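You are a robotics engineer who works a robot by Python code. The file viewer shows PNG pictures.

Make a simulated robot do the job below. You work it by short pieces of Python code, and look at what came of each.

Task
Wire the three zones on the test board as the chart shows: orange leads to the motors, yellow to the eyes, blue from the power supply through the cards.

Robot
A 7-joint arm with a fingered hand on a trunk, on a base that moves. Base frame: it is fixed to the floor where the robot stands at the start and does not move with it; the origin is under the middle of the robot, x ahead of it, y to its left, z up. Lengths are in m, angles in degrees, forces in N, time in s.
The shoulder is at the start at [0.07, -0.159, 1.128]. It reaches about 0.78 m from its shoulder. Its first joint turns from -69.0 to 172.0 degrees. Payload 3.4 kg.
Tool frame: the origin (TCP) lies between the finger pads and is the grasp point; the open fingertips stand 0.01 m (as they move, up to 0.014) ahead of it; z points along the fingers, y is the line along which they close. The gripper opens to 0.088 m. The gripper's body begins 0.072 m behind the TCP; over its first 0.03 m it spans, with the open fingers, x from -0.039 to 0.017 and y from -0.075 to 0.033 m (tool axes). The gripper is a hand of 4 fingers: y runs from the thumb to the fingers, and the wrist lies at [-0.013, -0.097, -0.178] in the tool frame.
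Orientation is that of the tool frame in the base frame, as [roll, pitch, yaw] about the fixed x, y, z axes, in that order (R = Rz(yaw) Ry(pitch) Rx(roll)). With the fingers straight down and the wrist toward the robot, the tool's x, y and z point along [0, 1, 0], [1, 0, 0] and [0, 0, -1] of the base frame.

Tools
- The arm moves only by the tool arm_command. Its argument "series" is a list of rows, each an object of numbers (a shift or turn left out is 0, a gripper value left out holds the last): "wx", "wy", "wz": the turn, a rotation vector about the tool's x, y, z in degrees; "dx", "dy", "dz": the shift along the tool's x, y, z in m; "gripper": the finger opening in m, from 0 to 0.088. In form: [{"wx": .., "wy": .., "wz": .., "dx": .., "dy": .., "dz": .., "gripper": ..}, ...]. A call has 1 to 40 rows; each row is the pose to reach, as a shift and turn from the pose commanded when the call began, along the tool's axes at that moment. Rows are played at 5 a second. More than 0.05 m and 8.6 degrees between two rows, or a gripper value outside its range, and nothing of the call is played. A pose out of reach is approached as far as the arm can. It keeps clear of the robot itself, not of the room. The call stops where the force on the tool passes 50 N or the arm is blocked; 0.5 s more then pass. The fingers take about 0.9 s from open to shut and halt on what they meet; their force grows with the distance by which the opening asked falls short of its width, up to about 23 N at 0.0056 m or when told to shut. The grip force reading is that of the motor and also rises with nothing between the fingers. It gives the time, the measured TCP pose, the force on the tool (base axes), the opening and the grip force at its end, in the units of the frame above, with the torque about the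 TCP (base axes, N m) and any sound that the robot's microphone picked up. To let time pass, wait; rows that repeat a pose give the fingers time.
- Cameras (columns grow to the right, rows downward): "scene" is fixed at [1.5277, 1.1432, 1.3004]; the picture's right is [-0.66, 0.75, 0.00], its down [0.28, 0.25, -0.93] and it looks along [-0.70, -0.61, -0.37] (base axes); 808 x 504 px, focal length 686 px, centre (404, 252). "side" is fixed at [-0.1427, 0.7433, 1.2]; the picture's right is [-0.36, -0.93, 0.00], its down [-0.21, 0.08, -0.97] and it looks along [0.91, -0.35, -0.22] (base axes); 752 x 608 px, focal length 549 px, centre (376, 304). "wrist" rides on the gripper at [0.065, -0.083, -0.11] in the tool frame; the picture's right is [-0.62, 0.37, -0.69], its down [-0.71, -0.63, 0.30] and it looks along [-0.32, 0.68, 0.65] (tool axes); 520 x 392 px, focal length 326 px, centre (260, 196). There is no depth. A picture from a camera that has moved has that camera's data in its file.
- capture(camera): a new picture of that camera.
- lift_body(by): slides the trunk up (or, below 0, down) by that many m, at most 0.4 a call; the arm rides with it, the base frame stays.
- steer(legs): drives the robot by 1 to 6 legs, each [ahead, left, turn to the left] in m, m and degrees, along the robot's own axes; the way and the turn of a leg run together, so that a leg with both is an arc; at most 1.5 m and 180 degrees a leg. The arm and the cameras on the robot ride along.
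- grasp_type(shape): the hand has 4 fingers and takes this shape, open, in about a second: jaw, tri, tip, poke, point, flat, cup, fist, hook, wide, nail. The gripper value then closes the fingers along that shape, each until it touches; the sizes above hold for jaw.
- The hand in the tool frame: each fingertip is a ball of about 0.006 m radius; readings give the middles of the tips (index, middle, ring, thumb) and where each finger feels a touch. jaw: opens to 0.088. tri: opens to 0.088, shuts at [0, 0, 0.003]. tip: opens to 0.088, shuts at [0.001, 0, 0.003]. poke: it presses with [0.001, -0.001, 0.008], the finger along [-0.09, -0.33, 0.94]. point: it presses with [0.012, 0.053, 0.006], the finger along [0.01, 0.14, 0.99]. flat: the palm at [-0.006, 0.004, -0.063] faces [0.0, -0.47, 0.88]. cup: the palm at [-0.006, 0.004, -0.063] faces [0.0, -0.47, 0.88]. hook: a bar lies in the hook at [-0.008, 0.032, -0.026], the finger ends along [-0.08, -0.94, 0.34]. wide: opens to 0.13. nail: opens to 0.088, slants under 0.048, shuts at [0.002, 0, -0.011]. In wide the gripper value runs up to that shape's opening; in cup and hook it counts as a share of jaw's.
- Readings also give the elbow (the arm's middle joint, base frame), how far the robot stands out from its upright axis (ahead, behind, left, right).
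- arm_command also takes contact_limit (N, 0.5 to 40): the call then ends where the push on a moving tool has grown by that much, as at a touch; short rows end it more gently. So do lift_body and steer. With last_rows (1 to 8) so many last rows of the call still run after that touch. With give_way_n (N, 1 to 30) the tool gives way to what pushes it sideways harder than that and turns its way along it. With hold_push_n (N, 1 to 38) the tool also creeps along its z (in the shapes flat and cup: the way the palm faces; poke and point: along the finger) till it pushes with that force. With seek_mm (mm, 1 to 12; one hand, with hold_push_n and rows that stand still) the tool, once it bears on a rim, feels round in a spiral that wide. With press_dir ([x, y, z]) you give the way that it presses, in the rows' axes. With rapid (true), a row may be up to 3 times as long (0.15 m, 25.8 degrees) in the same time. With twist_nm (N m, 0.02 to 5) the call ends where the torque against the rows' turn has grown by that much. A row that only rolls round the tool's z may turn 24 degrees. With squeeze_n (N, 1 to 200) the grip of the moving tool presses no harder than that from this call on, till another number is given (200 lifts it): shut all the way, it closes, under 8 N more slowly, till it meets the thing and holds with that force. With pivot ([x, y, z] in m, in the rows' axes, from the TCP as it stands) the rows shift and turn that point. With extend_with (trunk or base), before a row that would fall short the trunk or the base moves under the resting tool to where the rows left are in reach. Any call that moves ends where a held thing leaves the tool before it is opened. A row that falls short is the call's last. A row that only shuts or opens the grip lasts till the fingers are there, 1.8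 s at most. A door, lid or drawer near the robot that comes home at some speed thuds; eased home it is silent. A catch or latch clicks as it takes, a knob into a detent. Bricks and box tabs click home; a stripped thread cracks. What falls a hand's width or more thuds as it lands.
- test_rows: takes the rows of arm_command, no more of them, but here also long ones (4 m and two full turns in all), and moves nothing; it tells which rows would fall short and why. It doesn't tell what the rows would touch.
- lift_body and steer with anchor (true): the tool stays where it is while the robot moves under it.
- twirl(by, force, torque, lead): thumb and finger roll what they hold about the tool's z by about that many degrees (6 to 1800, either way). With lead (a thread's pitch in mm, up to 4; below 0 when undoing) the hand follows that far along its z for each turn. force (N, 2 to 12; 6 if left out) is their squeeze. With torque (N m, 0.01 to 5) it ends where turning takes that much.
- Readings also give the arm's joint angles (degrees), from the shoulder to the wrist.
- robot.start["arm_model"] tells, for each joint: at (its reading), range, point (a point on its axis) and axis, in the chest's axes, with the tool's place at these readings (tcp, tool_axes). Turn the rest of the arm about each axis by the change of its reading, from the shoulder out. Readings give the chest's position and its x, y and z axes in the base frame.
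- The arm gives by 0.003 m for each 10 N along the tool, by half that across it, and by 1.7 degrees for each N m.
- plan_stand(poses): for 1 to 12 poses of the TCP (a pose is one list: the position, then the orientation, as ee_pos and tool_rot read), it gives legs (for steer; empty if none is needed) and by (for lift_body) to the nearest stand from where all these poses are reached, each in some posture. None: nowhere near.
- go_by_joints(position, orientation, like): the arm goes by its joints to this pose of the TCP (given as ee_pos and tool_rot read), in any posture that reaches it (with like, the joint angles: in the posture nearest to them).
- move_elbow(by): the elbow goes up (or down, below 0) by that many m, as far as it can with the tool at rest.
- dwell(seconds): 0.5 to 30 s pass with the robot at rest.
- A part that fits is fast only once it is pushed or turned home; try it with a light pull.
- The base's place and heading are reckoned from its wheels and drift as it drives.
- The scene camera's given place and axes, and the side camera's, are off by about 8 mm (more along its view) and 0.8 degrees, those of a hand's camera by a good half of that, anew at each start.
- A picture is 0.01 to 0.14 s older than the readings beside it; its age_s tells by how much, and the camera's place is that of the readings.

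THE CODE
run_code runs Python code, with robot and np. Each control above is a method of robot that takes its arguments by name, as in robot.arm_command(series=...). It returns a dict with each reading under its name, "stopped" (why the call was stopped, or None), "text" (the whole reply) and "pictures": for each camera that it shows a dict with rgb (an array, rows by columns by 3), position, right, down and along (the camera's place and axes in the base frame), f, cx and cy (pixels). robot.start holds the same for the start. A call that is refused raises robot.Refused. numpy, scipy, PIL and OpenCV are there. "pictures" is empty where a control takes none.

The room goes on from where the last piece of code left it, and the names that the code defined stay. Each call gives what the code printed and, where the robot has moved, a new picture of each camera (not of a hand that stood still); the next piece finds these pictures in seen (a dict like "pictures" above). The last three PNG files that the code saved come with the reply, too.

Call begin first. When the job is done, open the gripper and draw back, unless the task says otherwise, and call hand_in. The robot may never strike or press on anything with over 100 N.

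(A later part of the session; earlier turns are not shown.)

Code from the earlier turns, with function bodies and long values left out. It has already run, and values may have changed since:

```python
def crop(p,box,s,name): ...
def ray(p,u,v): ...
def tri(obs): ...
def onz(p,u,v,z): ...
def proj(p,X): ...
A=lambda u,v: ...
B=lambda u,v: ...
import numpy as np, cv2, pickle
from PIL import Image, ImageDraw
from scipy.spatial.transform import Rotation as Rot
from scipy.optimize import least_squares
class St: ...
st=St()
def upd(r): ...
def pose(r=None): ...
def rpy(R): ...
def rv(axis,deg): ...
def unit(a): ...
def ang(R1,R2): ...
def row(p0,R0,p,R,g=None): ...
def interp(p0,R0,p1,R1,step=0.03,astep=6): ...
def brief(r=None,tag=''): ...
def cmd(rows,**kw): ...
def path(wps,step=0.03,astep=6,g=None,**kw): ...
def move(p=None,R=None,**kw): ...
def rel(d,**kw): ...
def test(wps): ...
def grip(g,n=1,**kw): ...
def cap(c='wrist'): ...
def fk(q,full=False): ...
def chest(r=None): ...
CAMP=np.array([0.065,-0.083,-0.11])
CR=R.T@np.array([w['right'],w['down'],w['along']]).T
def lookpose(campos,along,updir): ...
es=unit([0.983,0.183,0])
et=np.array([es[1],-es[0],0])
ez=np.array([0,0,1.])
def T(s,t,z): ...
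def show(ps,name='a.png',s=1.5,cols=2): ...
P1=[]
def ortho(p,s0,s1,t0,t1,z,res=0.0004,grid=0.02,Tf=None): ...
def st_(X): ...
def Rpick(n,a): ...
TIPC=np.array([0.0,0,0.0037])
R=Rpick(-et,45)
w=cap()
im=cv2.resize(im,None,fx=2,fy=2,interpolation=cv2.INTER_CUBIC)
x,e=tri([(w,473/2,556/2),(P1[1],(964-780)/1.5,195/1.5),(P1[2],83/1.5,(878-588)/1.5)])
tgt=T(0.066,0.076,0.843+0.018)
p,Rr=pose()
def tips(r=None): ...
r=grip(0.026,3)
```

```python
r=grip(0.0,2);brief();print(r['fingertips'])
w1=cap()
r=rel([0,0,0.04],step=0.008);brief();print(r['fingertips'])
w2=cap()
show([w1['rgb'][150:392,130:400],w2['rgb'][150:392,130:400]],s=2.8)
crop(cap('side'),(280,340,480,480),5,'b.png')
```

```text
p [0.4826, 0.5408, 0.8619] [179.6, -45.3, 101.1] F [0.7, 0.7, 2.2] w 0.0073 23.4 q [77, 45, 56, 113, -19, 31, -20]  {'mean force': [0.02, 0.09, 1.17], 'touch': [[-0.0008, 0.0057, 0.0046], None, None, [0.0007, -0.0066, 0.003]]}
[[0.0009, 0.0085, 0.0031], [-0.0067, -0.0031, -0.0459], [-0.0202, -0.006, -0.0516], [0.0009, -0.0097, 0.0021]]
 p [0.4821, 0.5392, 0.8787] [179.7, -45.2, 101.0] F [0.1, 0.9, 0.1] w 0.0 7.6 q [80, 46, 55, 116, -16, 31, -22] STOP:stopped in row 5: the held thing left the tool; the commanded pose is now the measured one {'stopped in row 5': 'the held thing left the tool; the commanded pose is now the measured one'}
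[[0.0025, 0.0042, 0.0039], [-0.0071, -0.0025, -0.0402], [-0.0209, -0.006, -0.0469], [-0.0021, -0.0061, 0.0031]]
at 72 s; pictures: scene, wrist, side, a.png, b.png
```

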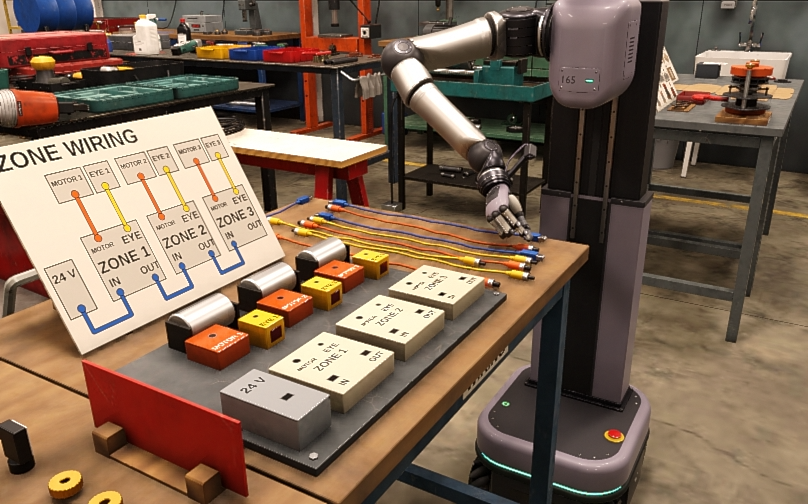

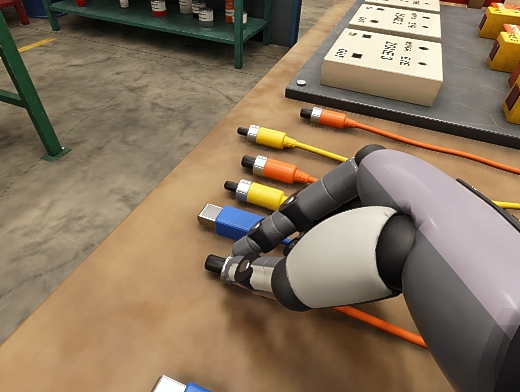

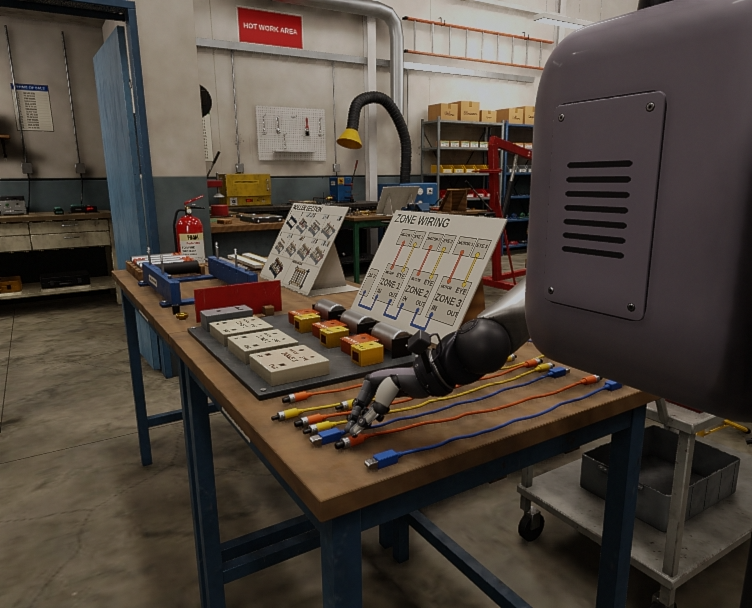

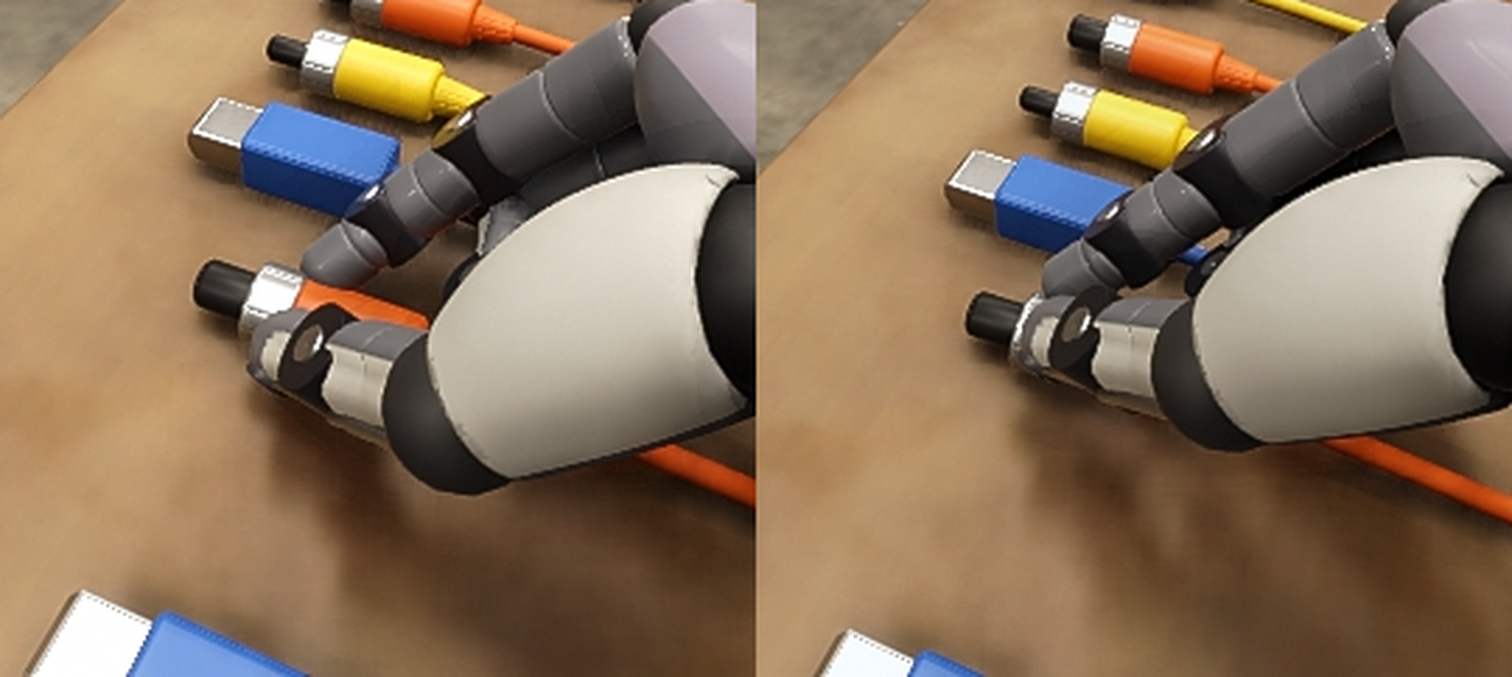

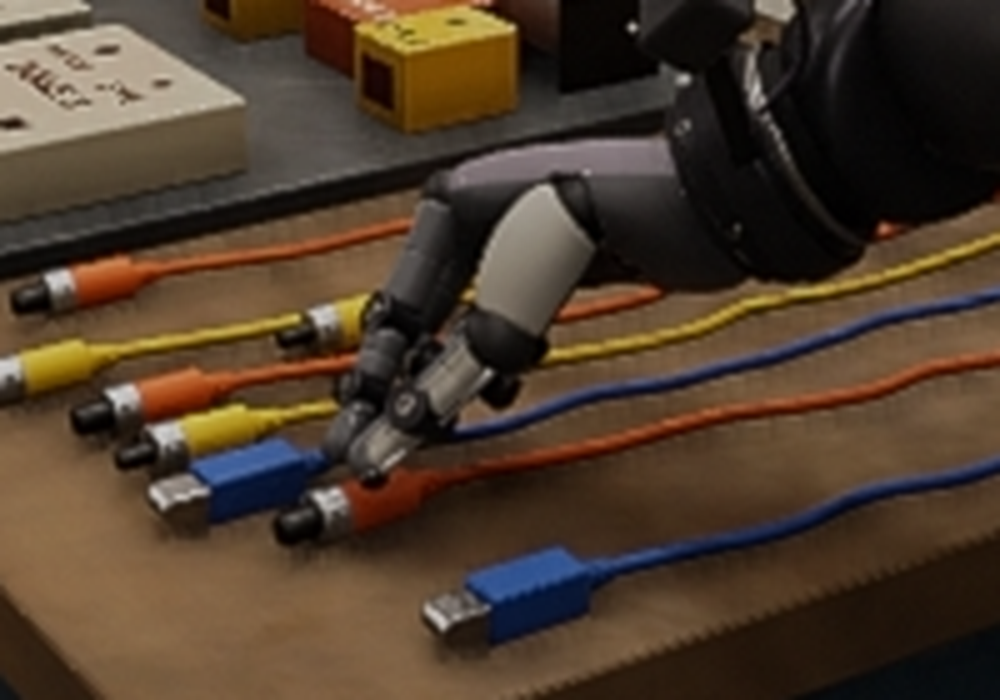

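```python
grip(0.02)
r=rel([0,0,0.10]);brief()
rng=np.random.default_rng(1)
ctr=T(0.365,0.115,0.889)
cands=[]
for i in range(400):
    az=rng.uniform(100,260);el=rng.uniform(30,70);d=rng.uniform(0.15,0.26)
    c=ctr+d*(np.cos(np.radians(el))*(np.cos(np.radians(az))*es+np.sin(np.radians(az))*et)+np.sin(np.radians(el))*ez)
    al=unit(ctr-c);up=rv(al,-rng.uniform(-40,100))@unit(es-al*(al@es))
    pp,RR=lookpose(c,al,up)
    # put the card into the upper left of the picture
    Rc=RR@CR; RR=rv(Rc[:,1],rng.uniform(5,18))@rv(Rc[:,0],-rng.uniform(3,12))@RR; pp=c-RR@CAMP
    hp=[st_(pp+RR@np.array(v)) for v in [(0,0,0.01),(-0.04,0.06,-0.04),(0,-0.06,-0.04),(-0.013,-0.097,-0.178)]]
    if min(h[2] for h in hp)<0.94 or max(h[1] for h in hp)>0.33: continue
    if test([(pp,RR)]).startswith('every'): cands.append((pp,RR))
    if len(cands)>=22: break
print(i,len(cands))
# order greedily
cur=pose();order=[]
while cands:
    k=int(np.argmin([ang(cur[1],c[1]) for c in cands]));cur=cands.pop(k);order.append(cur)
for c in order: print(st_(c[0]),np.round(rpy(c[1])))
```

```text
p [0.4815, 0.5384, 0.9795] [179.7, -45.2, 101.0] F [0.7, -1.2, -0.2] w 0.0191 0.1 q [104, 49, 48, 129, 4, 32, -28]  
301 22
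[0.2749 0.16   0.9683] [-159.  -22.   88.]
[0.3039 0.1327 0.9646] [-161.  -12.   77.]
[0.2935 0.1378 0.9528] [-163.  -16.   70.]
[0.2728 0.1619 0.9518] [-164.  -23.   71.]
[0.2617 0.1241 0.9607] [-159.  -25.   52.]
[0.262  0.1171 0.9678] [-160.  -20.   40.]
[0.2965 0.0786 0.9759] [-161.  -11.   31.]
[0.288  0.0668 0.9694] [-167.  -21.   24.]
[0.2782 0.1034 0.9506] [-165.  -33.   36.]
[0.2737 0.1184 0.9592] [-168.  -10.   56.]
[0.3034 0.1198 0.9607] [-167.   -4.   52.]
[0.2837 0.1177 0.9562] [-179.   -1.   73.]
[0.2902 0.1624 0.9609] [-170.   -4.   90.]
[0.3213 0.1706 0.952 ] [-171.  -11.   95.]
[0.274  0.1428 0.9793] [-166.    7.  100.]
[0.2753 0.1094 0.9665] [175.  17.  92.]
[0.2884 0.1303 0.9567] [174.  22. 100.]
[0.2764 0.1083 0.9603] [-178.   31.  106.]
[0.2898 0.1488 0.9693] [177.  31. 137.]
[0.3306 0.1712 0.9582] [174.  17. 134.]
[0.3227 0.1676 0.961 ] [-173.   10.  143.]
[0.3254 0.1886 0.9566] [178.  -7. 121.]
at 76 s; pictures: scene, wrist, side
```

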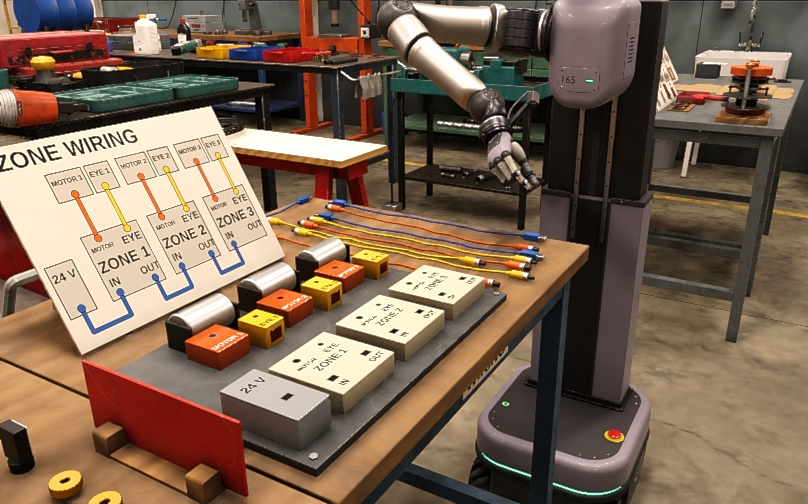

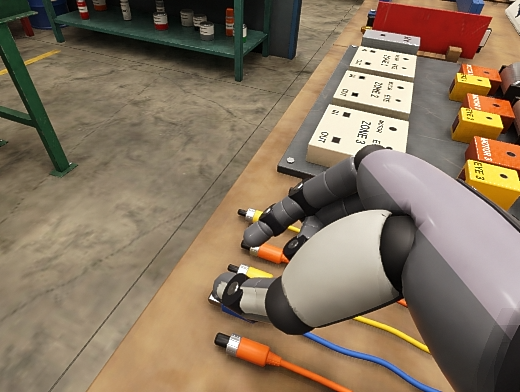

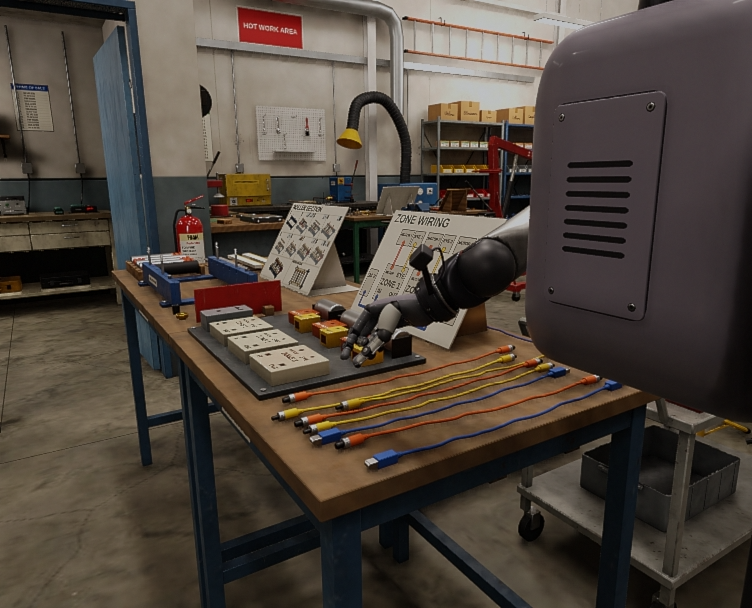

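```python
CAL=[]
def settle(n=2): return cmd([{'dx':0.0}]*n)
for pp,RR in order:
    r=move(pp,RR)
    if r['stopped']: brief();break
    r=settle()
    w=cap();w['q']=r['joint angles'];w['chest']=chest();CAL.append(w)
    p,Rr=pose();print(np.round((p-pp)*1000,1),round(ang(RR,Rr),2),np.round((Rr.T@(w['position']-p)-CAMP)*1000,1),np.round((chest()[0]+chest()[1]@fk(r['joint angles'])[0]-p)*1000,1))
show(CAL[::2],s=0.7,cols=4)
```

```text
[ 1.2  2.1 -1. ] 0.39 [ 1.4  0.2 -0.9] [-0.6  2.1  1.7]
[0.9 1.4 0.8] 0.16 [ 1.  -0.8  0.2] [-1.3  2.   1.7]
[-0.2  0.6  0.3] 0.2 [ 0.7 -0.4  0.4] [0.7 1.2 0.9]
[-1.2  0.8  0.8] 0.51 [-1.1  1.2 -0.4] [1.6 1.  0.6]
[ 2.3 -2.6 -0.8] 0.43 [-0.   0.2  1.2] [-1.2  0.6  0.9]
[-0.8 -0.2  1.6] 0.51 [ 1.1 -0.8  1.1] [-1.7  0.2 -0.1]
[-1.5 -1.1 -1. ] 0.5 [ 1.6 -1.8  0.6] [-1.6  1.8  1.1]
[0.4 0.8 0.8] 0.25 [ 0.5 -0.8  1. ] [-0.8  0.4  0.2]
[-1.4 -1.2 -0.2] 0.28 [1.5 0.4 1.9] [0.6 1.4 0.2]
[ 3.7  1.8 -0.2] 0.28 [-1.9 -0.8  0.4] [-1.1 -0.7  0.5]
[-1.4 -1.7 -0.8] 0.37 [-0.9 -1.2  1.4] [-0.8 -0.3  0.7]
[0.1 0.9 0.7] 0.29 [-0.7 -0.1  1.7] [-1.2  1.  -0.1]
[ 0.3  1.6 -1.2] 0.57 [-1.  -0.   0.1] [-1.6  0.2 -0.1]
[-0.7 -1.5  1.5] 0.23 [ 0.7 -0.   1. ] [-1.8  1.  -0.4]
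[-0.4  1.2  0.4] 0.48 [1.8 1.1 0.5] [-1.   1.5  0.4]
[ 0.5 -0.5 -1.9] 0.13 [-1.  -0.3  1.4] [-0.9  0.9  1.7]
[ 0.8 -0.6  0.4] 0.34 [ 1.3 -0.3 -0.4] [-2.3  0.5  0.3]
[-0.7  0.4 -0.5] 0.27 [0.  0.1 0. ] [-1.8  1.5  1.9]
[0.2 1.1 0.8] 0.13 [-0.8 -0.6 -0.1] [-0.6 -1.2  2.7]
[-0.2 -2.6  0.9] 0.43 [ 1.9  0.4 -0.4] [-1.9  1.7  1.5]
[ 1.2  0.7 -0.3] 0.52 [ 1.3 -1.4 -1.6] [-1.9  0.1  2.1]
[-1.8 -0.6 -0. ] 0.22 [ 0.7 -0.8  1.1] [-0.8 -0.2  1. ]
at 119 s; pictures: scene, wrist, side, a.png
```

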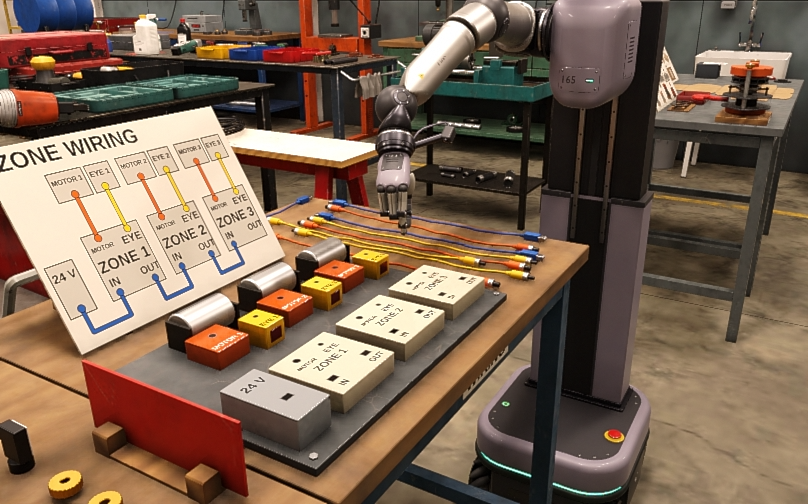

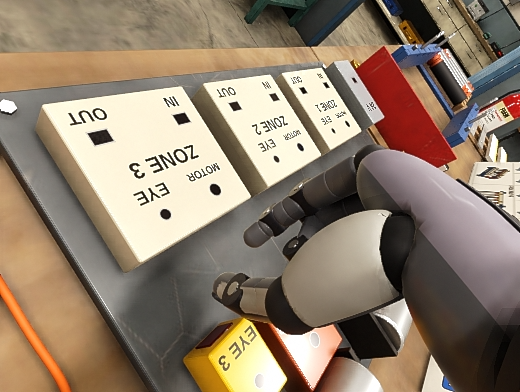

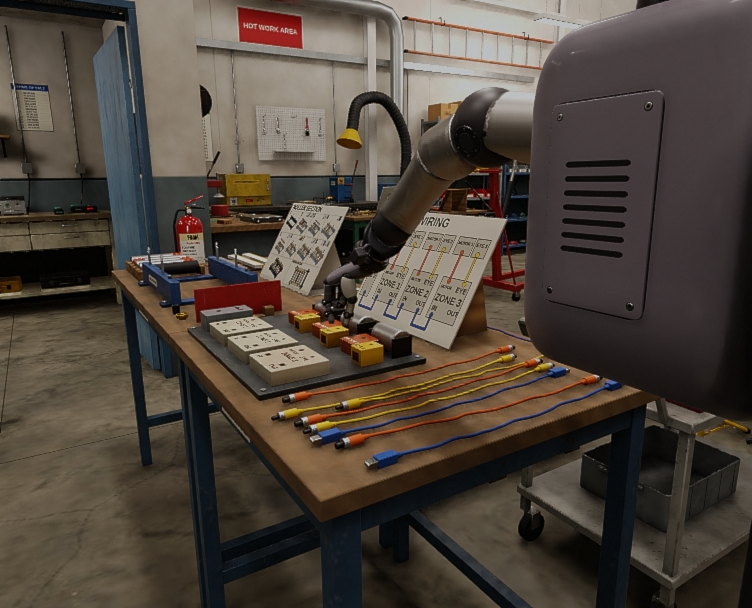

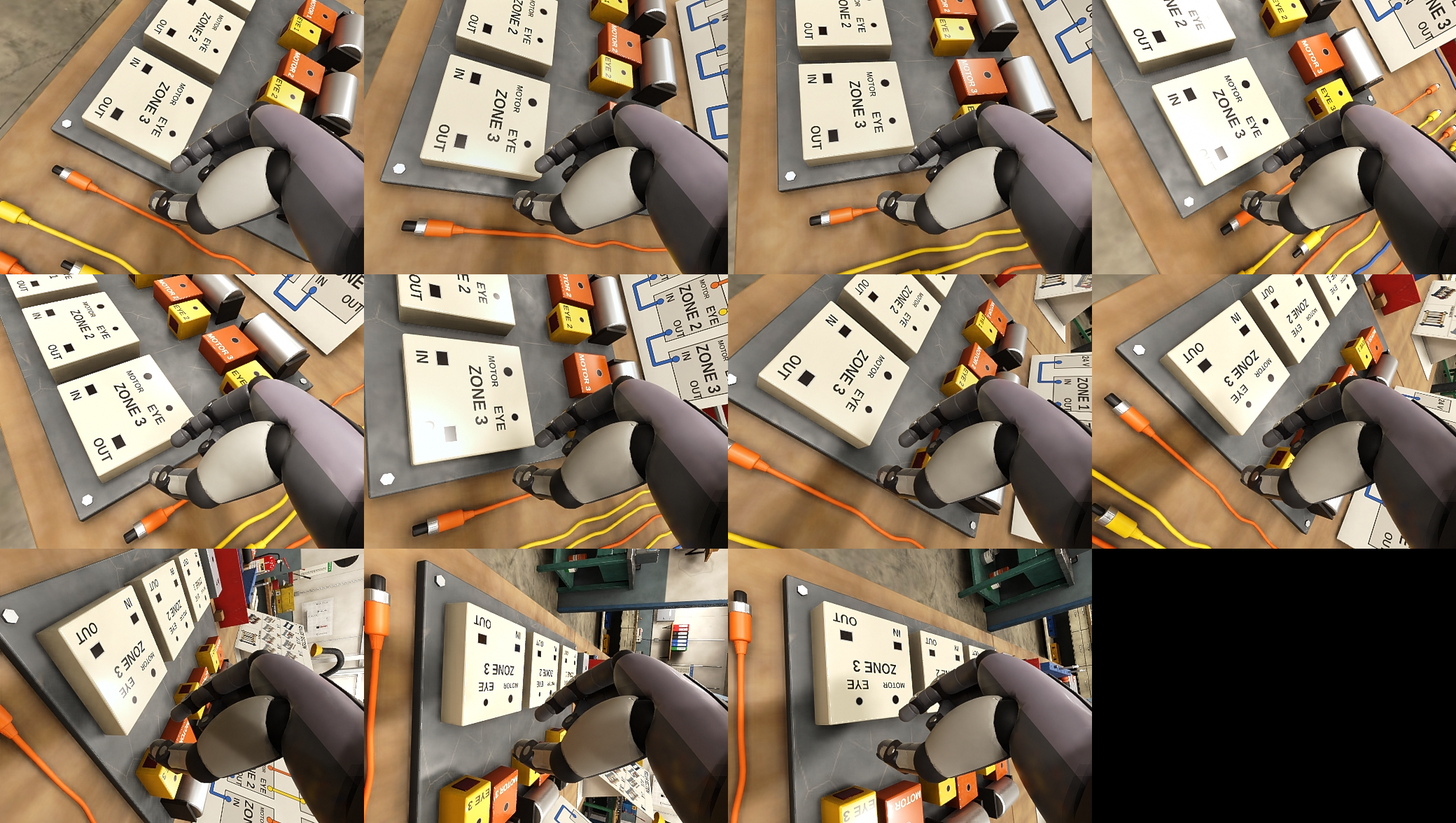

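```python
LM={}
for i,zn in enumerate([3,2,1]):
    d=0.135*i
    LM['cM%d'%zn]=(0.389+d,0.1445,0.886);LM['cE%d'%zn]=(0.341+d,0.1445,0.886);LM['IN%d'%zn]=(0.399+d,0.0825,0.886);LM['OUT%d'%zn]=(0.331+d,0.0825,0.886)
    LM['M%d'%zn]=(0.393+d,0.281,0.886);LM['E%d'%zn]=(0.333+d,0.263,0.892)
def shape_of(k): return ('r',0.0065,0.0045) if k[:2] in('IN','OU','24') else (('c',0.0049) if 'M' in k else ('c',0.0037))
def handmask():
    m=np.zeros((392,520),np.uint8)
    cv2.fillPoly(m,[np.array([(235,235),(262,205),(300,172),(355,140),(390,140),(520,205),(520,392),(425,392),(400,310),(300,345),(215,325),(200,280),(235,262)])],1)
    return m
HM=handmask()
def detect(w,X,k,axes,search=0.009,res=0.00025,mask=HM):
    a,b=axes;sh=shape_of(k);h=(0.0095 if sh[0]=='r' else sh[1]+0.0035);H=h+search
    g=np.arange(-round(H/res),round(H/res)+1)*res
    G=X+g[None,:,None]*a+g[:,None,None]*b-w['position']
    d=G@w['along']
    if d.min()<0.03: return None
    u=w['cx']+w['f']*(G@w['right'])/d-0.5;v=w['cy']+w['f']*(G@w['down'])/d-0.5
    im=cv2.remap(w['rgb'].max(2).astype(np.float32),u.astype(np.float32),v.astype(np.float32),cv2.INTER_LINEAR,borderValue=0)
    gt=np.arange(-round(h/res),round(h/res)+1)*res;A_,B_=np.meshgrid(gt,gt)
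    tm=((abs(A_)<sh[1])&(abs(B_)<sh[2])) if sh[0]=='r' else (A_**2+B_**2<sh[1]**2)
    tm=cv2.GaussianBlur(1-tm.astype(np.float32),(0,0),2)
    if sh[0]=='r': c=int(0.002/res);tm=tm[c:-c]
    else: c=0
    sc_=cv2.matchTemplate(im,tm,cv2.TM_CCOEFF_NORMED)
    j,i=np.unravel_index(np.argmax(sc_),sc_.shape)
    if not(0<i<sc_.shape[1]-1 and 0<j<sc_.shape[0]-1): return None
    di=0.5*(sc_[j,i-1]-sc_[j,i+1])/(sc_[j,i-1]-2*sc_[j,i]+sc_[j,i+1]);dj=0.5*(sc_[j-1,i]-sc_[j+1,i])/(sc_[j-1,i]-2*sc_[j,i]+sc_[j+1,i])
    Y=X+a*(i+di-(sc_.shape[1]-1)/2)*res+b*(j+dj-(sc_.shape[0]-1)/2)*res
    uv=proj(w,Y)
    if not(8<uv[0]<w['rgb'].shape[1]-8 and 8<uv[1]<w['rgb'].shape[0]-8): return None
    if mask is not None and mask[int(uv[1]),int(uv[0])]: return None
    return uv,float(sc_[j,i]),Y
obs=[]
for n,w in enumerate(CAL):
    for k,v in LM.items():
        o=detect(w,T(*v),k,(es,et))
        if o and o[1]>0.85 and np.linalg.norm(T(*v)-w['position'])<0.45: obs.append((n,k,o[0]))
from collections import Counter
print(len(obs),Counter(o[1] for o in obs))
U,_,Vt=np.linalg.svd(np.mean([w['ee'][1].T@np.array([w['right'],w['down'],w['along']]).T for w in CAL],0));CRn=U@Vt
CPn=np.mean([w['ee'][1].T@(w['position']-w['ee'][0]) for w in CAL],0);print(CPn,CRn)
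keys=[k for k,c in Counter(o[1] for o in obs).items() if c>=4];obs=[o for o in obs if o[1] in keys]
def orth(M):
    U,_,Vt=np.linalg.svd(M);return U@Vt
def toolavg(w):
    Rc=np.array([w['right'],w['down'],w['along']]).T;R2=orth(Rc@CRn.T);p2=w['position']-R2@CPn
    return (w['ee'][0]+p2)/2,orth(w['ee'][1]+R2)
TA=[toolavg(w) for w in CAL];N=len(CAL)
def unpack(x):
    return CPn+x[:3],CRn@Rot.from_rotvec(x[3:6]).as_matrix(),x[6],x[7],x[8:8+3*len(keys)].reshape(-1,3),x[8+3*len(keys):].reshape(-1,6)
def resid(x,fixf=True):
    cp,cr,f,k1,L,D=unpack(x);out=[]
    cams=[]
    for n in range(N):
        p,R=TA[n];R=R@Rot.from_rotvec(D[n,3:]).as_matrix();p=p+D[n,:3];cams.append((p+R@cp,R@cr))
    for n,k,uv in obs:
        c=cams[n][1].T@(L[keys.index(k)]-cams[n][0]);xy=c[:2]/c[2];xy=xy*(1+k1*xy@xy)
        out+=list((np.array([260,196])+f*xy-uv)/0.2)
    out+=list((D[:,:3]/0.0007).ravel())+list((D[:,3:]/0.002).ravel())
    if fixf: out+=[(f-325.6)/0.01,k1/1e-5]
    return np.array(out)
x0=np.r_[np.zeros(6),325.6,0,np.array([T(*LM[k]) for k in keys]).ravel(),np.zeros(6*N)]
for fx in (False,True):
    sol=least_squares(resid,x0,args=(fx,),loss='soft_l1',x_scale='jac',max_nfev=30)
    cp,cr,f,k1,L,D=unpack(sol.x)
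    print('cost',sol.cost,'rms px',np.sqrt(np.mean(sol.fun[:2*len(obs)]**2))*0.2,'f',f,'k1',k1,'dcp',sol.x[:3]*1000,'drot',np.degrees(sol.x[3:6]),'Dstd',D.std(0)*1000)
    print(np.sqrt(np.diag(np.linalg.inv(sol.jac.T@sol.jac)))[:8]*1000)
for k,l in zip(keys,L): print(k,st_(l))
```

```text
194 Counter({'cE3': 22, 'OUT3': 22, 'cM3': 21, 'IN3': 21, 'OUT2': 21, 'cE2': 18, 'cM2': 14, 'E2': 13, 'M2': 10, 'IN2': 9, 'M3': 7, 'OUT1': 6, 'E1': 4, 'E3': 3, 'cE1': 2, 'cM1': 1})
[ 0.0654 -0.0833 -0.1095] [[-0.6201 -0.7142 -0.3245]
 [ 0.3678 -0.6301  0.6839]
 [-0.6929  0.3048  0.6534]]
cost 26.696030269793248 rms px 0.08024066140506646 f 324.9596369799459 k1 4.689704523451416e-05 dcp [ 0.6333 -1.7741 -3.8706] drot [ 0.4416 -0.3151 -0.0273] Dstd [0.2893 0.3469 0.3664 0.4897 0.3609 0.7808]
[   0.4732    1.544     1.8031    1.5451    1.6445    2.4118 1600.8856    3.945 ]
cost 26.869316689563938 rms px 0.0802273632141131 f 325.5999471604185 k1 1.579090865180111e-08 dcp [ 0.6985 -1.9922 -3.9961] drot [ 0.4602 -0.3134 -0.0349] Dstd [0.289  0.3488 0.3723 0.4768 0.3904 0.792 ]
[0.4564 1.4597 1.7067 1.4378 1.1753 2.4018 9.9998 0.01  ]
cM3 [0.3881 0.143  0.8901]
cE3 [0.3401 0.1434 0.8901]
IN3 [0.3976 0.0809 0.8899]
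OUT3 [0.3297 0.0815 0.8899]
cM2 [0.5232 0.1419 0.8899]
cE2 [0.4752 0.1423 0.89  ]
OUT2 [0.4646 0.0804 0.8899]
M2 [0.528  0.2786 0.8903]
E2 [0.4659 0.2601 0.8963]
E1 [0.6013 0.2592 0.896 ]
M3 [0.3929 0.2795 0.8907]
IN2 [0.5326 0.0798 0.89  ]
OUT1 [0.5998 0.0792 0.8899]
at 119 s; pictures: none, as the robot has not moved
```

```python
CP,CRc=cp.copy(),cr.copy()
def fix(w):
    if 'raw' in w: w=w['raw']
    p,R=toolavg(w);Rc=R@CRc
    return dict(rgb=w['rgb'],position=p+R@CP,right=Rc[:,0],down=Rc[:,1],along=Rc[:,2],f=325.6,cx=260.,cy=196.,tool=(p,R),raw=w)
def toolcam(w):
    return dict(rgb=w['rgb'],position=CP,right=CRc[:,0],down=CRc[:,1],along=CRc[:,2],f=325.6,cx=260.,cy=196.)
def plug_wire(kind):
    # polylines in the plug frame: z along the nose, origin at the body's front face
    L=[];th=np.linspace(0,2*np.pi,25)
    if kind=='b':
        for (hx,hy,z0,z1) in [(0.006,0.0075,-0.032,0),(0.004,0.0058,0,0.010)]:
            c=np.array([(hx,hy),(hx,-hy),(-hx,-hy),(-hx,hy),(hx,hy)])
            for z in(z0,z1): L.append(np.c_[c,np.full(5,z)])
            for a in c[:4]: L.append(np.array([[*a,z0],[*a,z1]]))
    else:
        rn=0.0044 if kind=='o' else 0.0031
        for r_,z in [(0.0073,-0.032),(0.0073,-0.008),(0.0073,0),(rn,0),(rn,0.010)]:
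            L.append(np.c_[r_*np.cos(th),r_*np.sin(th),np.full(25,z)])
    return L
def overlay(w,lines,box,s=4,col=(0,255,255),pts=(),circles=()):
    im=np.ascontiguousarray(np.array(Image.fromarray(w['rgb']).crop(box).resize(((box[2]-box[0])*s,(box[3]-box[1])*s),Image.LANCZOS)))
    f=lambda X:(proj(w,X)-np.array(box[:2]))*s-0.5
    for l in lines:
        cv2.polylines(im,[np.round(np.array([f(X) for X in l])*16).astype(np.int32)],False,col,1,cv2.LINE_AA,4)
    for X in pts: cv2.circle(im,tuple(np.round(f(X)).astype(int)),2,(255,0,0),-1)
    for X,r_ in circles:
        cv2.circle(im,tuple(np.round(f(X)).astype(int)),int(s*w['f']*r_/((X-w['position'])@w['along'])),(0,255,0),1,cv2.LINE_AA)
    return im
def plug_lines(kind,X,n,ydir=None):
    n=unit(n);y=np.cross(n,ez) if ydir is None else np.array(ydir,float);y=unit(y-n*(y@n));M=np.array([np.cross(y,n),y,n]).T
    return [X+l@M.T for l in plug_wire(kind)]
P1f=[fix(w) for w in P1]
Image.fromarray(np.vstack([ortho(P1f[i],0.0,0.14,0.03,0.11,0.8573,res=0.0002,grid=0.01) for i in (1,2)])).save('b.png')
wf=fix(w1);p,Rr=wf['tool'];print(st_(p))
a=overlay(wf,plug_lines('o',T(0.069,0.062,0.8573),-et),(170,180,330,330),5,circles=[(p+Rr@np.array(f),0.006) for f in [[0.0009, 0.0085, 0.0031],[0.0009, -0.0097, 0.0021]]])
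tc=toolcam(CAL[-1])
b=overlay(tc,[],(170,180,330,330),5,circles=[(np.array(f),0.006) for f in st.r['fingertips']])
Image.fromarray(np.hstack([a,b])).save('a.png')
```

```text
[0.0689 0.077  0.8623]
at 119 s; pictures: b.png, a.png
```

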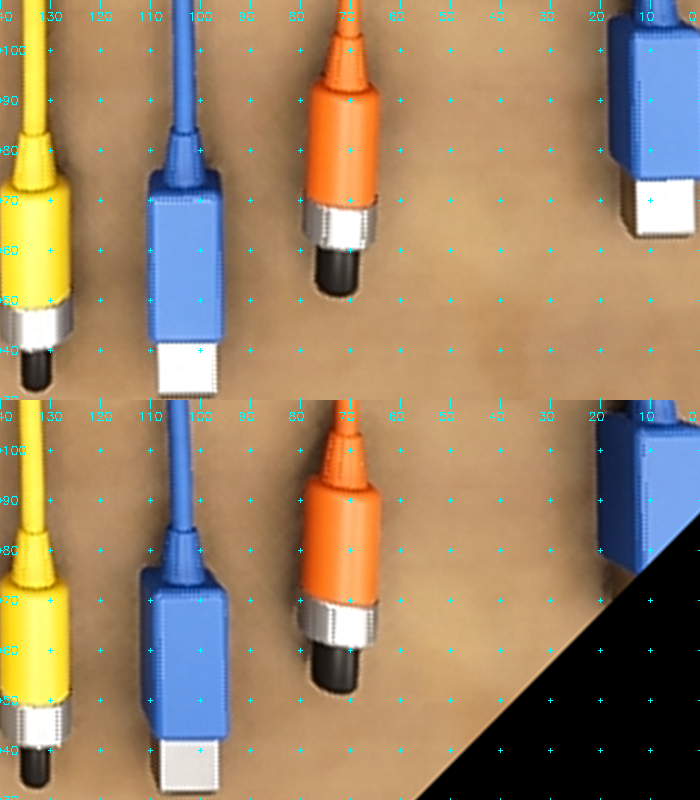

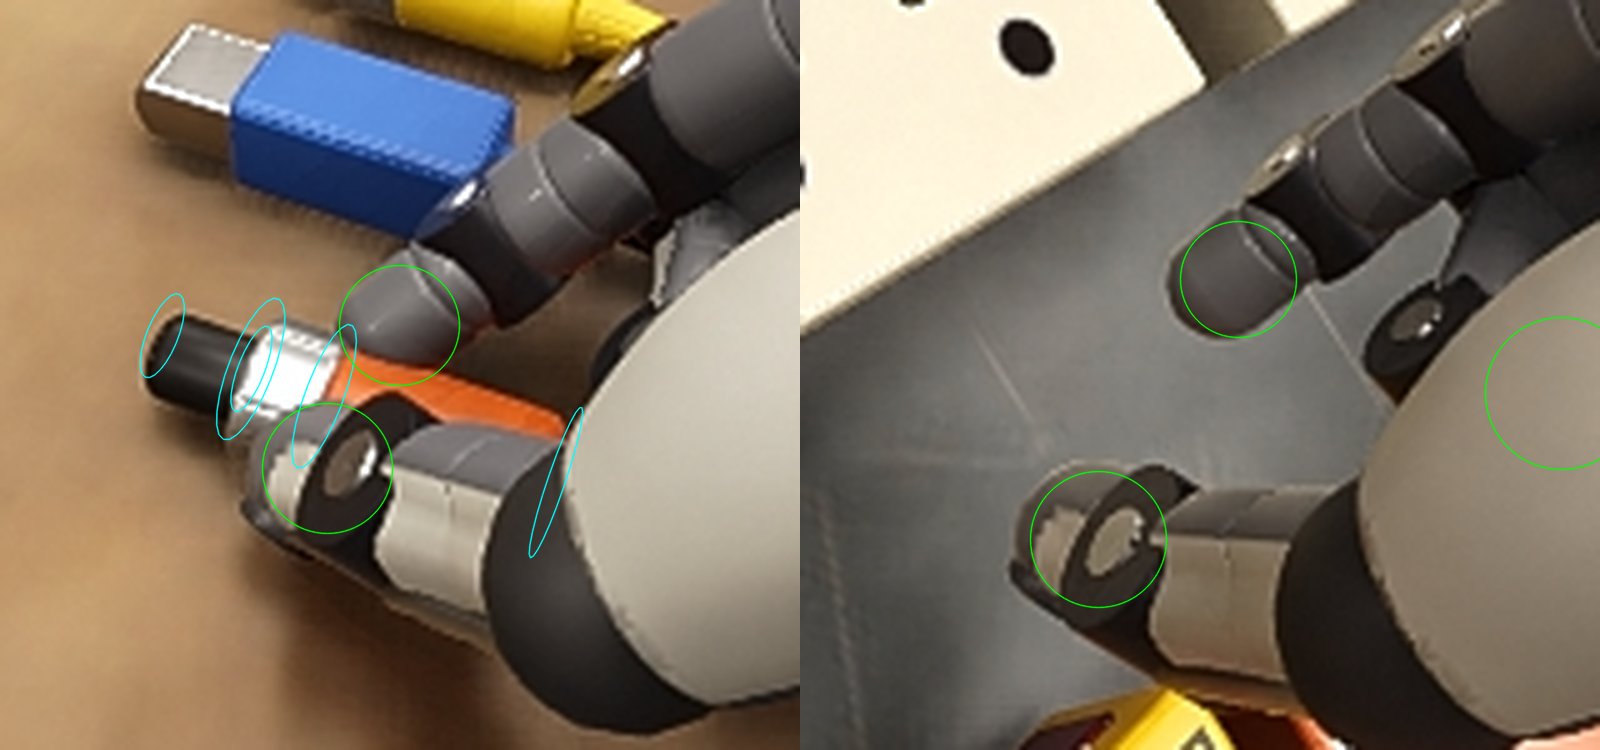

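```python
def look():
    return fix(cap())
def fl(v): return [float(a) for a in v]
R=Rpick(-et,45)
grip(0.026)
tgt=T(0.071,0.078,0.8573)
r=path([(T(0.15,0.15,0.98),None),(tgt-R@TIPC+0.06*ez,R),(tgt-R@TIPC+0.015*ez,R)]);brief()
w=look()
Image.fromarray(ortho(w,0.02,0.12,0.03,0.11,0.8573,res=0.0002,grid=0.01)).save('b.png')
r=move(tgt-R@TIPC+0.003*ez,R,step=0.004);brief();print(tips())
dn=fl(R.T@-ez)
r=cmd([{'dx':0.0}]*4,hold_push_n=2.5,press_dir=dn);brief();print(tips())
w=look();print(st_(w['tool'][0]))
```

```text
p [0.4875, 0.5386, 0.8742] [-179.7, -44.7, 100.4] F [0.1, -0.1, -0.1] w 0.0252 0.0 q [110, -4, 6, 115, -32, 57, 51]  
 p [0.4848, 0.5381, 0.8633] [179.8, -45.0, 100.8] F [-0.3, -0.2, 0.2] w 0.0252 0.0 q [107, -4, 6, 113, -32, 58, 50]  
[[0.0891 0.0773 0.8609]
 [0.067  0.1128 0.8854]
 [0.0644 0.1281 0.8817]
 [0.0514 0.0786 0.8614]]
 p [0.4853, 0.5378, 0.8607] [179.7, -45.0, 100.9] F [0.6, 0.6, 0.7] w 0.0252 0.1 q [107, -3, 6, 113, -32, 58, 50]  {'mean force': [-0.19, 0.01, 0.09]}
[[0.0896 0.0777 0.8583]
 [0.0675 0.1132 0.8827]
 [0.0648 0.1285 0.8791]
 [0.0519 0.079  0.8588]]
[0.0709 0.0804 0.8607]
at 126 s; pictures: scene, wrist, side, b.png
```

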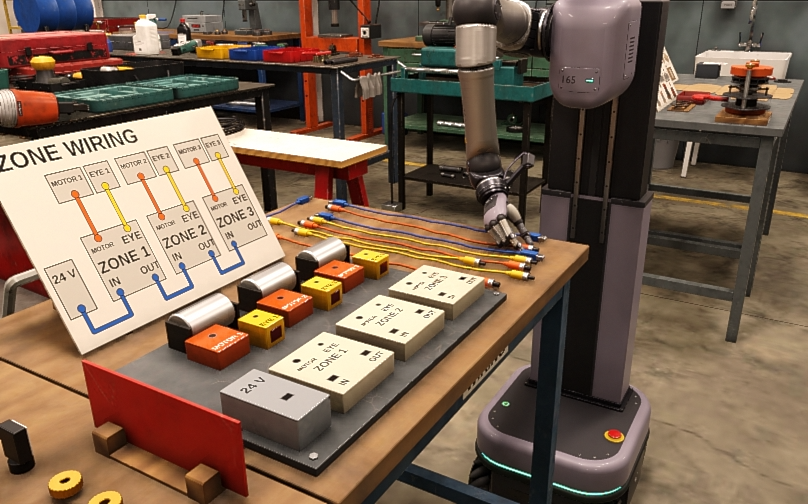

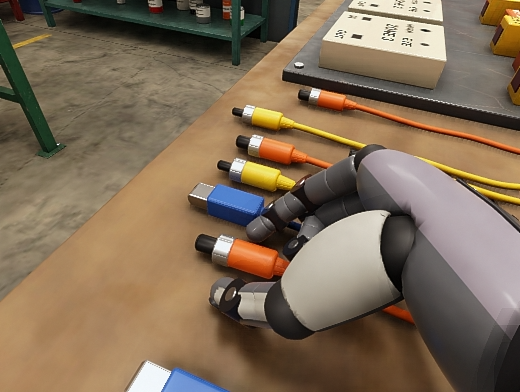

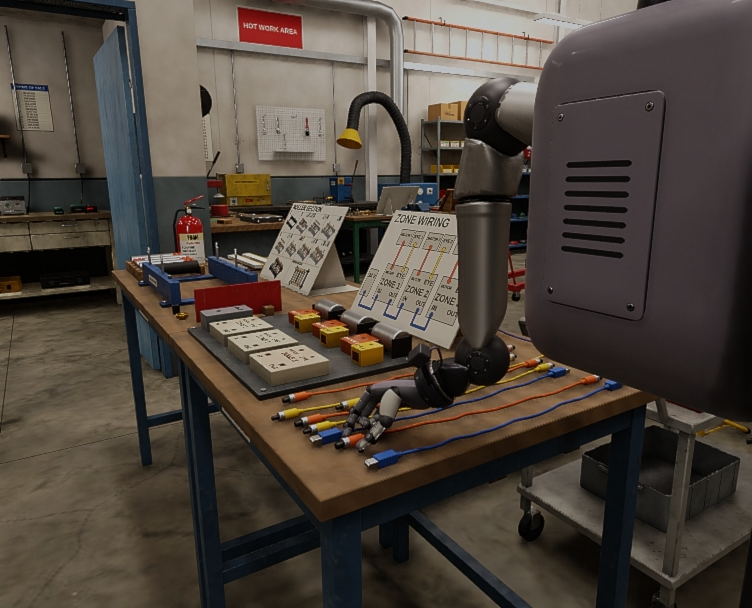

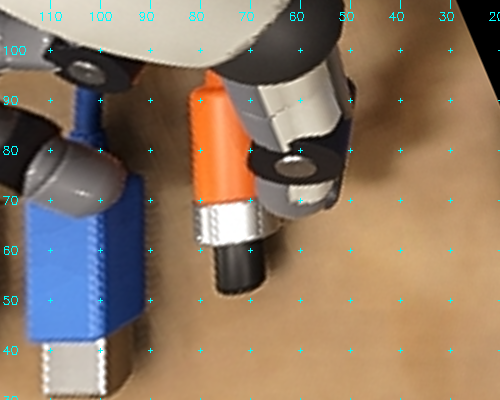

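```python
r=cmd([{'dx':0.0}]*8,hold_push_n=3,press_dir=dn);brief();print(tips()[[0,3]])
r=cmd([{'gripper':0.0}]*4,hold_push_n=3,press_dir=dn,squeeze_n=6);brief();print(r['fingertips'],tips()[[0,3]])
wa=look()
r=rel([0,0,0.03],step=0.006);brief();print(r['fingertips'])
wb=look()
show([wa['rgb'][180:330,170:330],wb['rgb'][180:330,170:330]],s=4)
```

```text
p [0.486, 0.5368, 0.8605] [179.9, -45.1, 100.7] F [-0.3, 0.7, 3.3] w 0.0241 0.0 q [106, -3, 6, 112, -32, 58, 50]  {'mean force': [0.31, -0.61, 2.66], 'touch': [[-0.0052, 0.02, 0.0095], None, None, [-0.0037, -0.0212, 0.0102]]}
[[0.0908 0.0793 0.8585]
 [0.0521 0.0785 0.8601]]
 p [0.4857, 0.5372, 0.8601] [179.7, -45.1, 100.8] F [-0.5, -0.1, 1.5] w 0.009 3.1 q [106, -3, 6, 112, -32, 58, 50]  {'mean force': [-0.27, -0.34, 2.13], 'touch': [[0.0001, 0.0071, 0.0047], None, None, [-0.0002, -0.0093, 0.0035]]}
[[0.0015, 0.0115, 0.0046], [-0.0076, -0.0041, -0.0447], [-0.0207, -0.0066, -0.0513], [0.0012, -0.0121, 0.0033]] [[0.0825 0.0768 0.858 ]
 [0.0589 0.078  0.8586]]
 p [0.4845, 0.5404, 0.8883] [179.7, -45.1, 100.8] F [0.5, -0.3, -0.3] w 0.0067 3.0 q [112, -3, 7, 117, -32, 57, 51]  {'touch': [[0.0008, 0.0069, 0.0045], None, None, [0.0009, -0.0073, 0.0021]]}
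[[0.0015, 0.0115, 0.0046], [-0.0076, -0.0041, -0.0447], [-0.0204, -0.0044, -0.0508], [0.0012, -0.0121, 0.0033]]
at 132 s; pictures: scene, wrist, side, a.png
```

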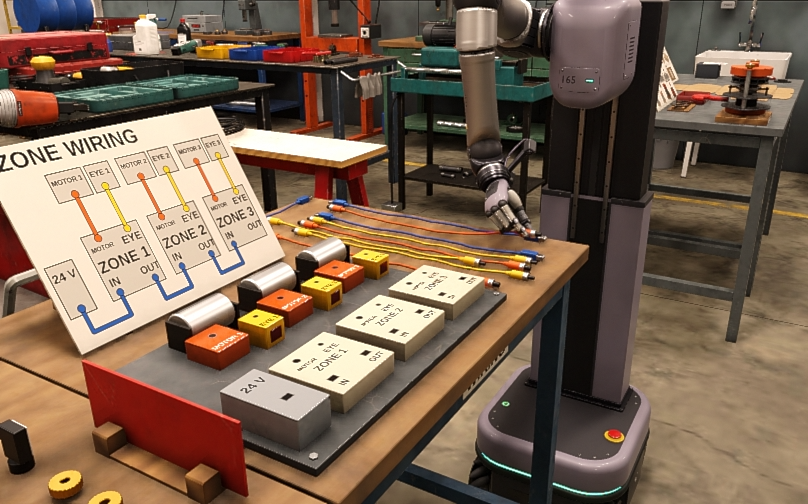

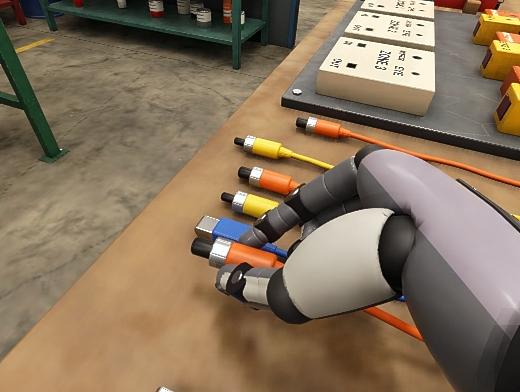

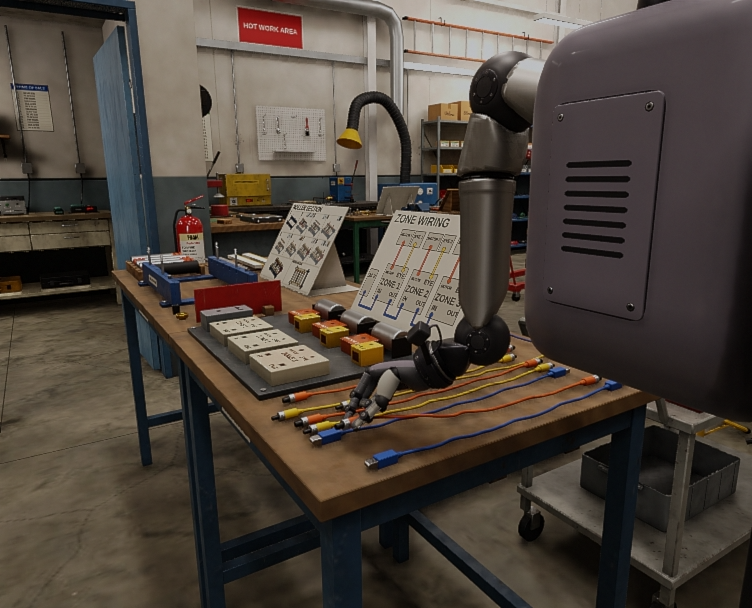

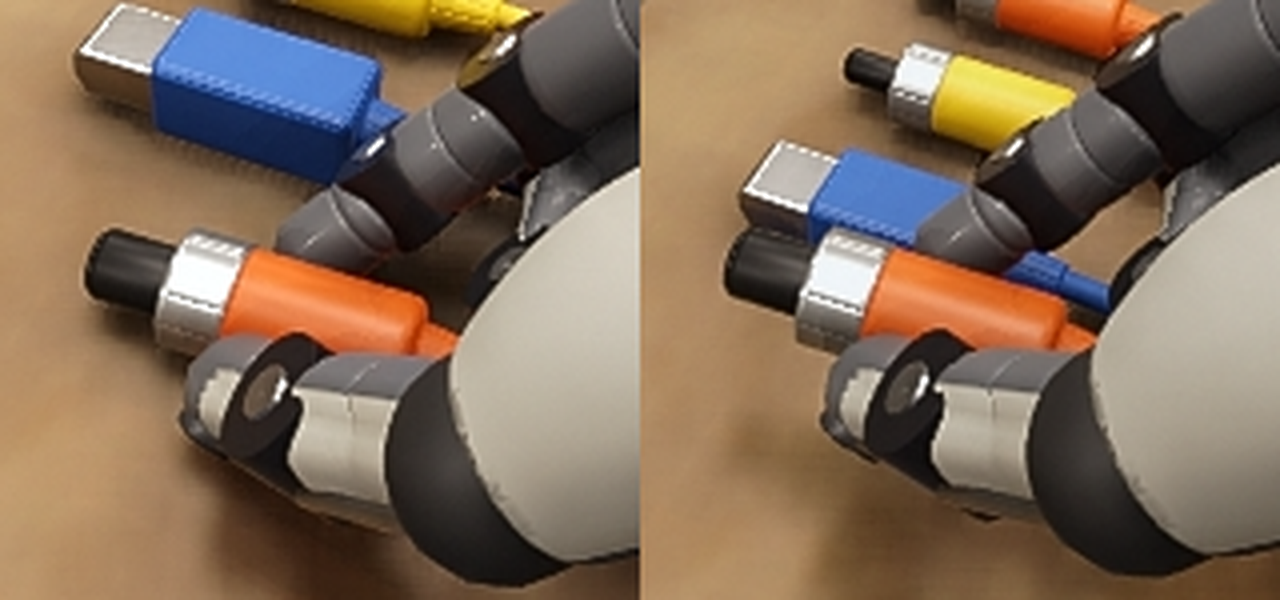

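```python
r=rel([0,0,-0.02],step=0.006)
ims=[]
for sq in [10,14,18,23]:
    r=cmd([{'gripper':0.0}]*5,squeeze_n=sq);print(sq,r['gripper_width'],r['gripper_force'],r.get('touch'),r['fingertips'][0],r['fingertips'][3],r['stopped'])
    ims.append(cap()['rgb'][200:320,170:320])
    if r['stopped']:break
show(ims,s=4,cols=2)
```

```text
10 0.0085 4.0 [[0.0014, 0.0069, 0.0029], None, None, [0.0027, -0.0068, 0.0028]] [0.0011, 0.0114, 0.0023] [0.0025, -0.0123, 0.0029] None
14 0.0084 6.6 [[0.0016, 0.0076, 0.0027], None, None, [0.0021, -0.0067, 0.0023]] [-0.0004, 0.0111, 0.0032] [0.0025, -0.0123, 0.0029] None
18 0.0083 7.9 [[0.0003, 0.0065, 0.0034], None, None, [0.0002, -0.0071, 0.0036]] [-0.0004, 0.0111, 0.0032] [0.0011, -0.0111, 0.0029] None
23 0.0086 10.2 [[0.0026, 0.0068, 0.0027], None, None, [0.0019, -0.0064, 0.0028]] [0.0015, 0.0104, 0.0034] [0.0018, -0.0116, 0.0031] None
at 137 s; pictures: scene, wrist, side, a.png
```

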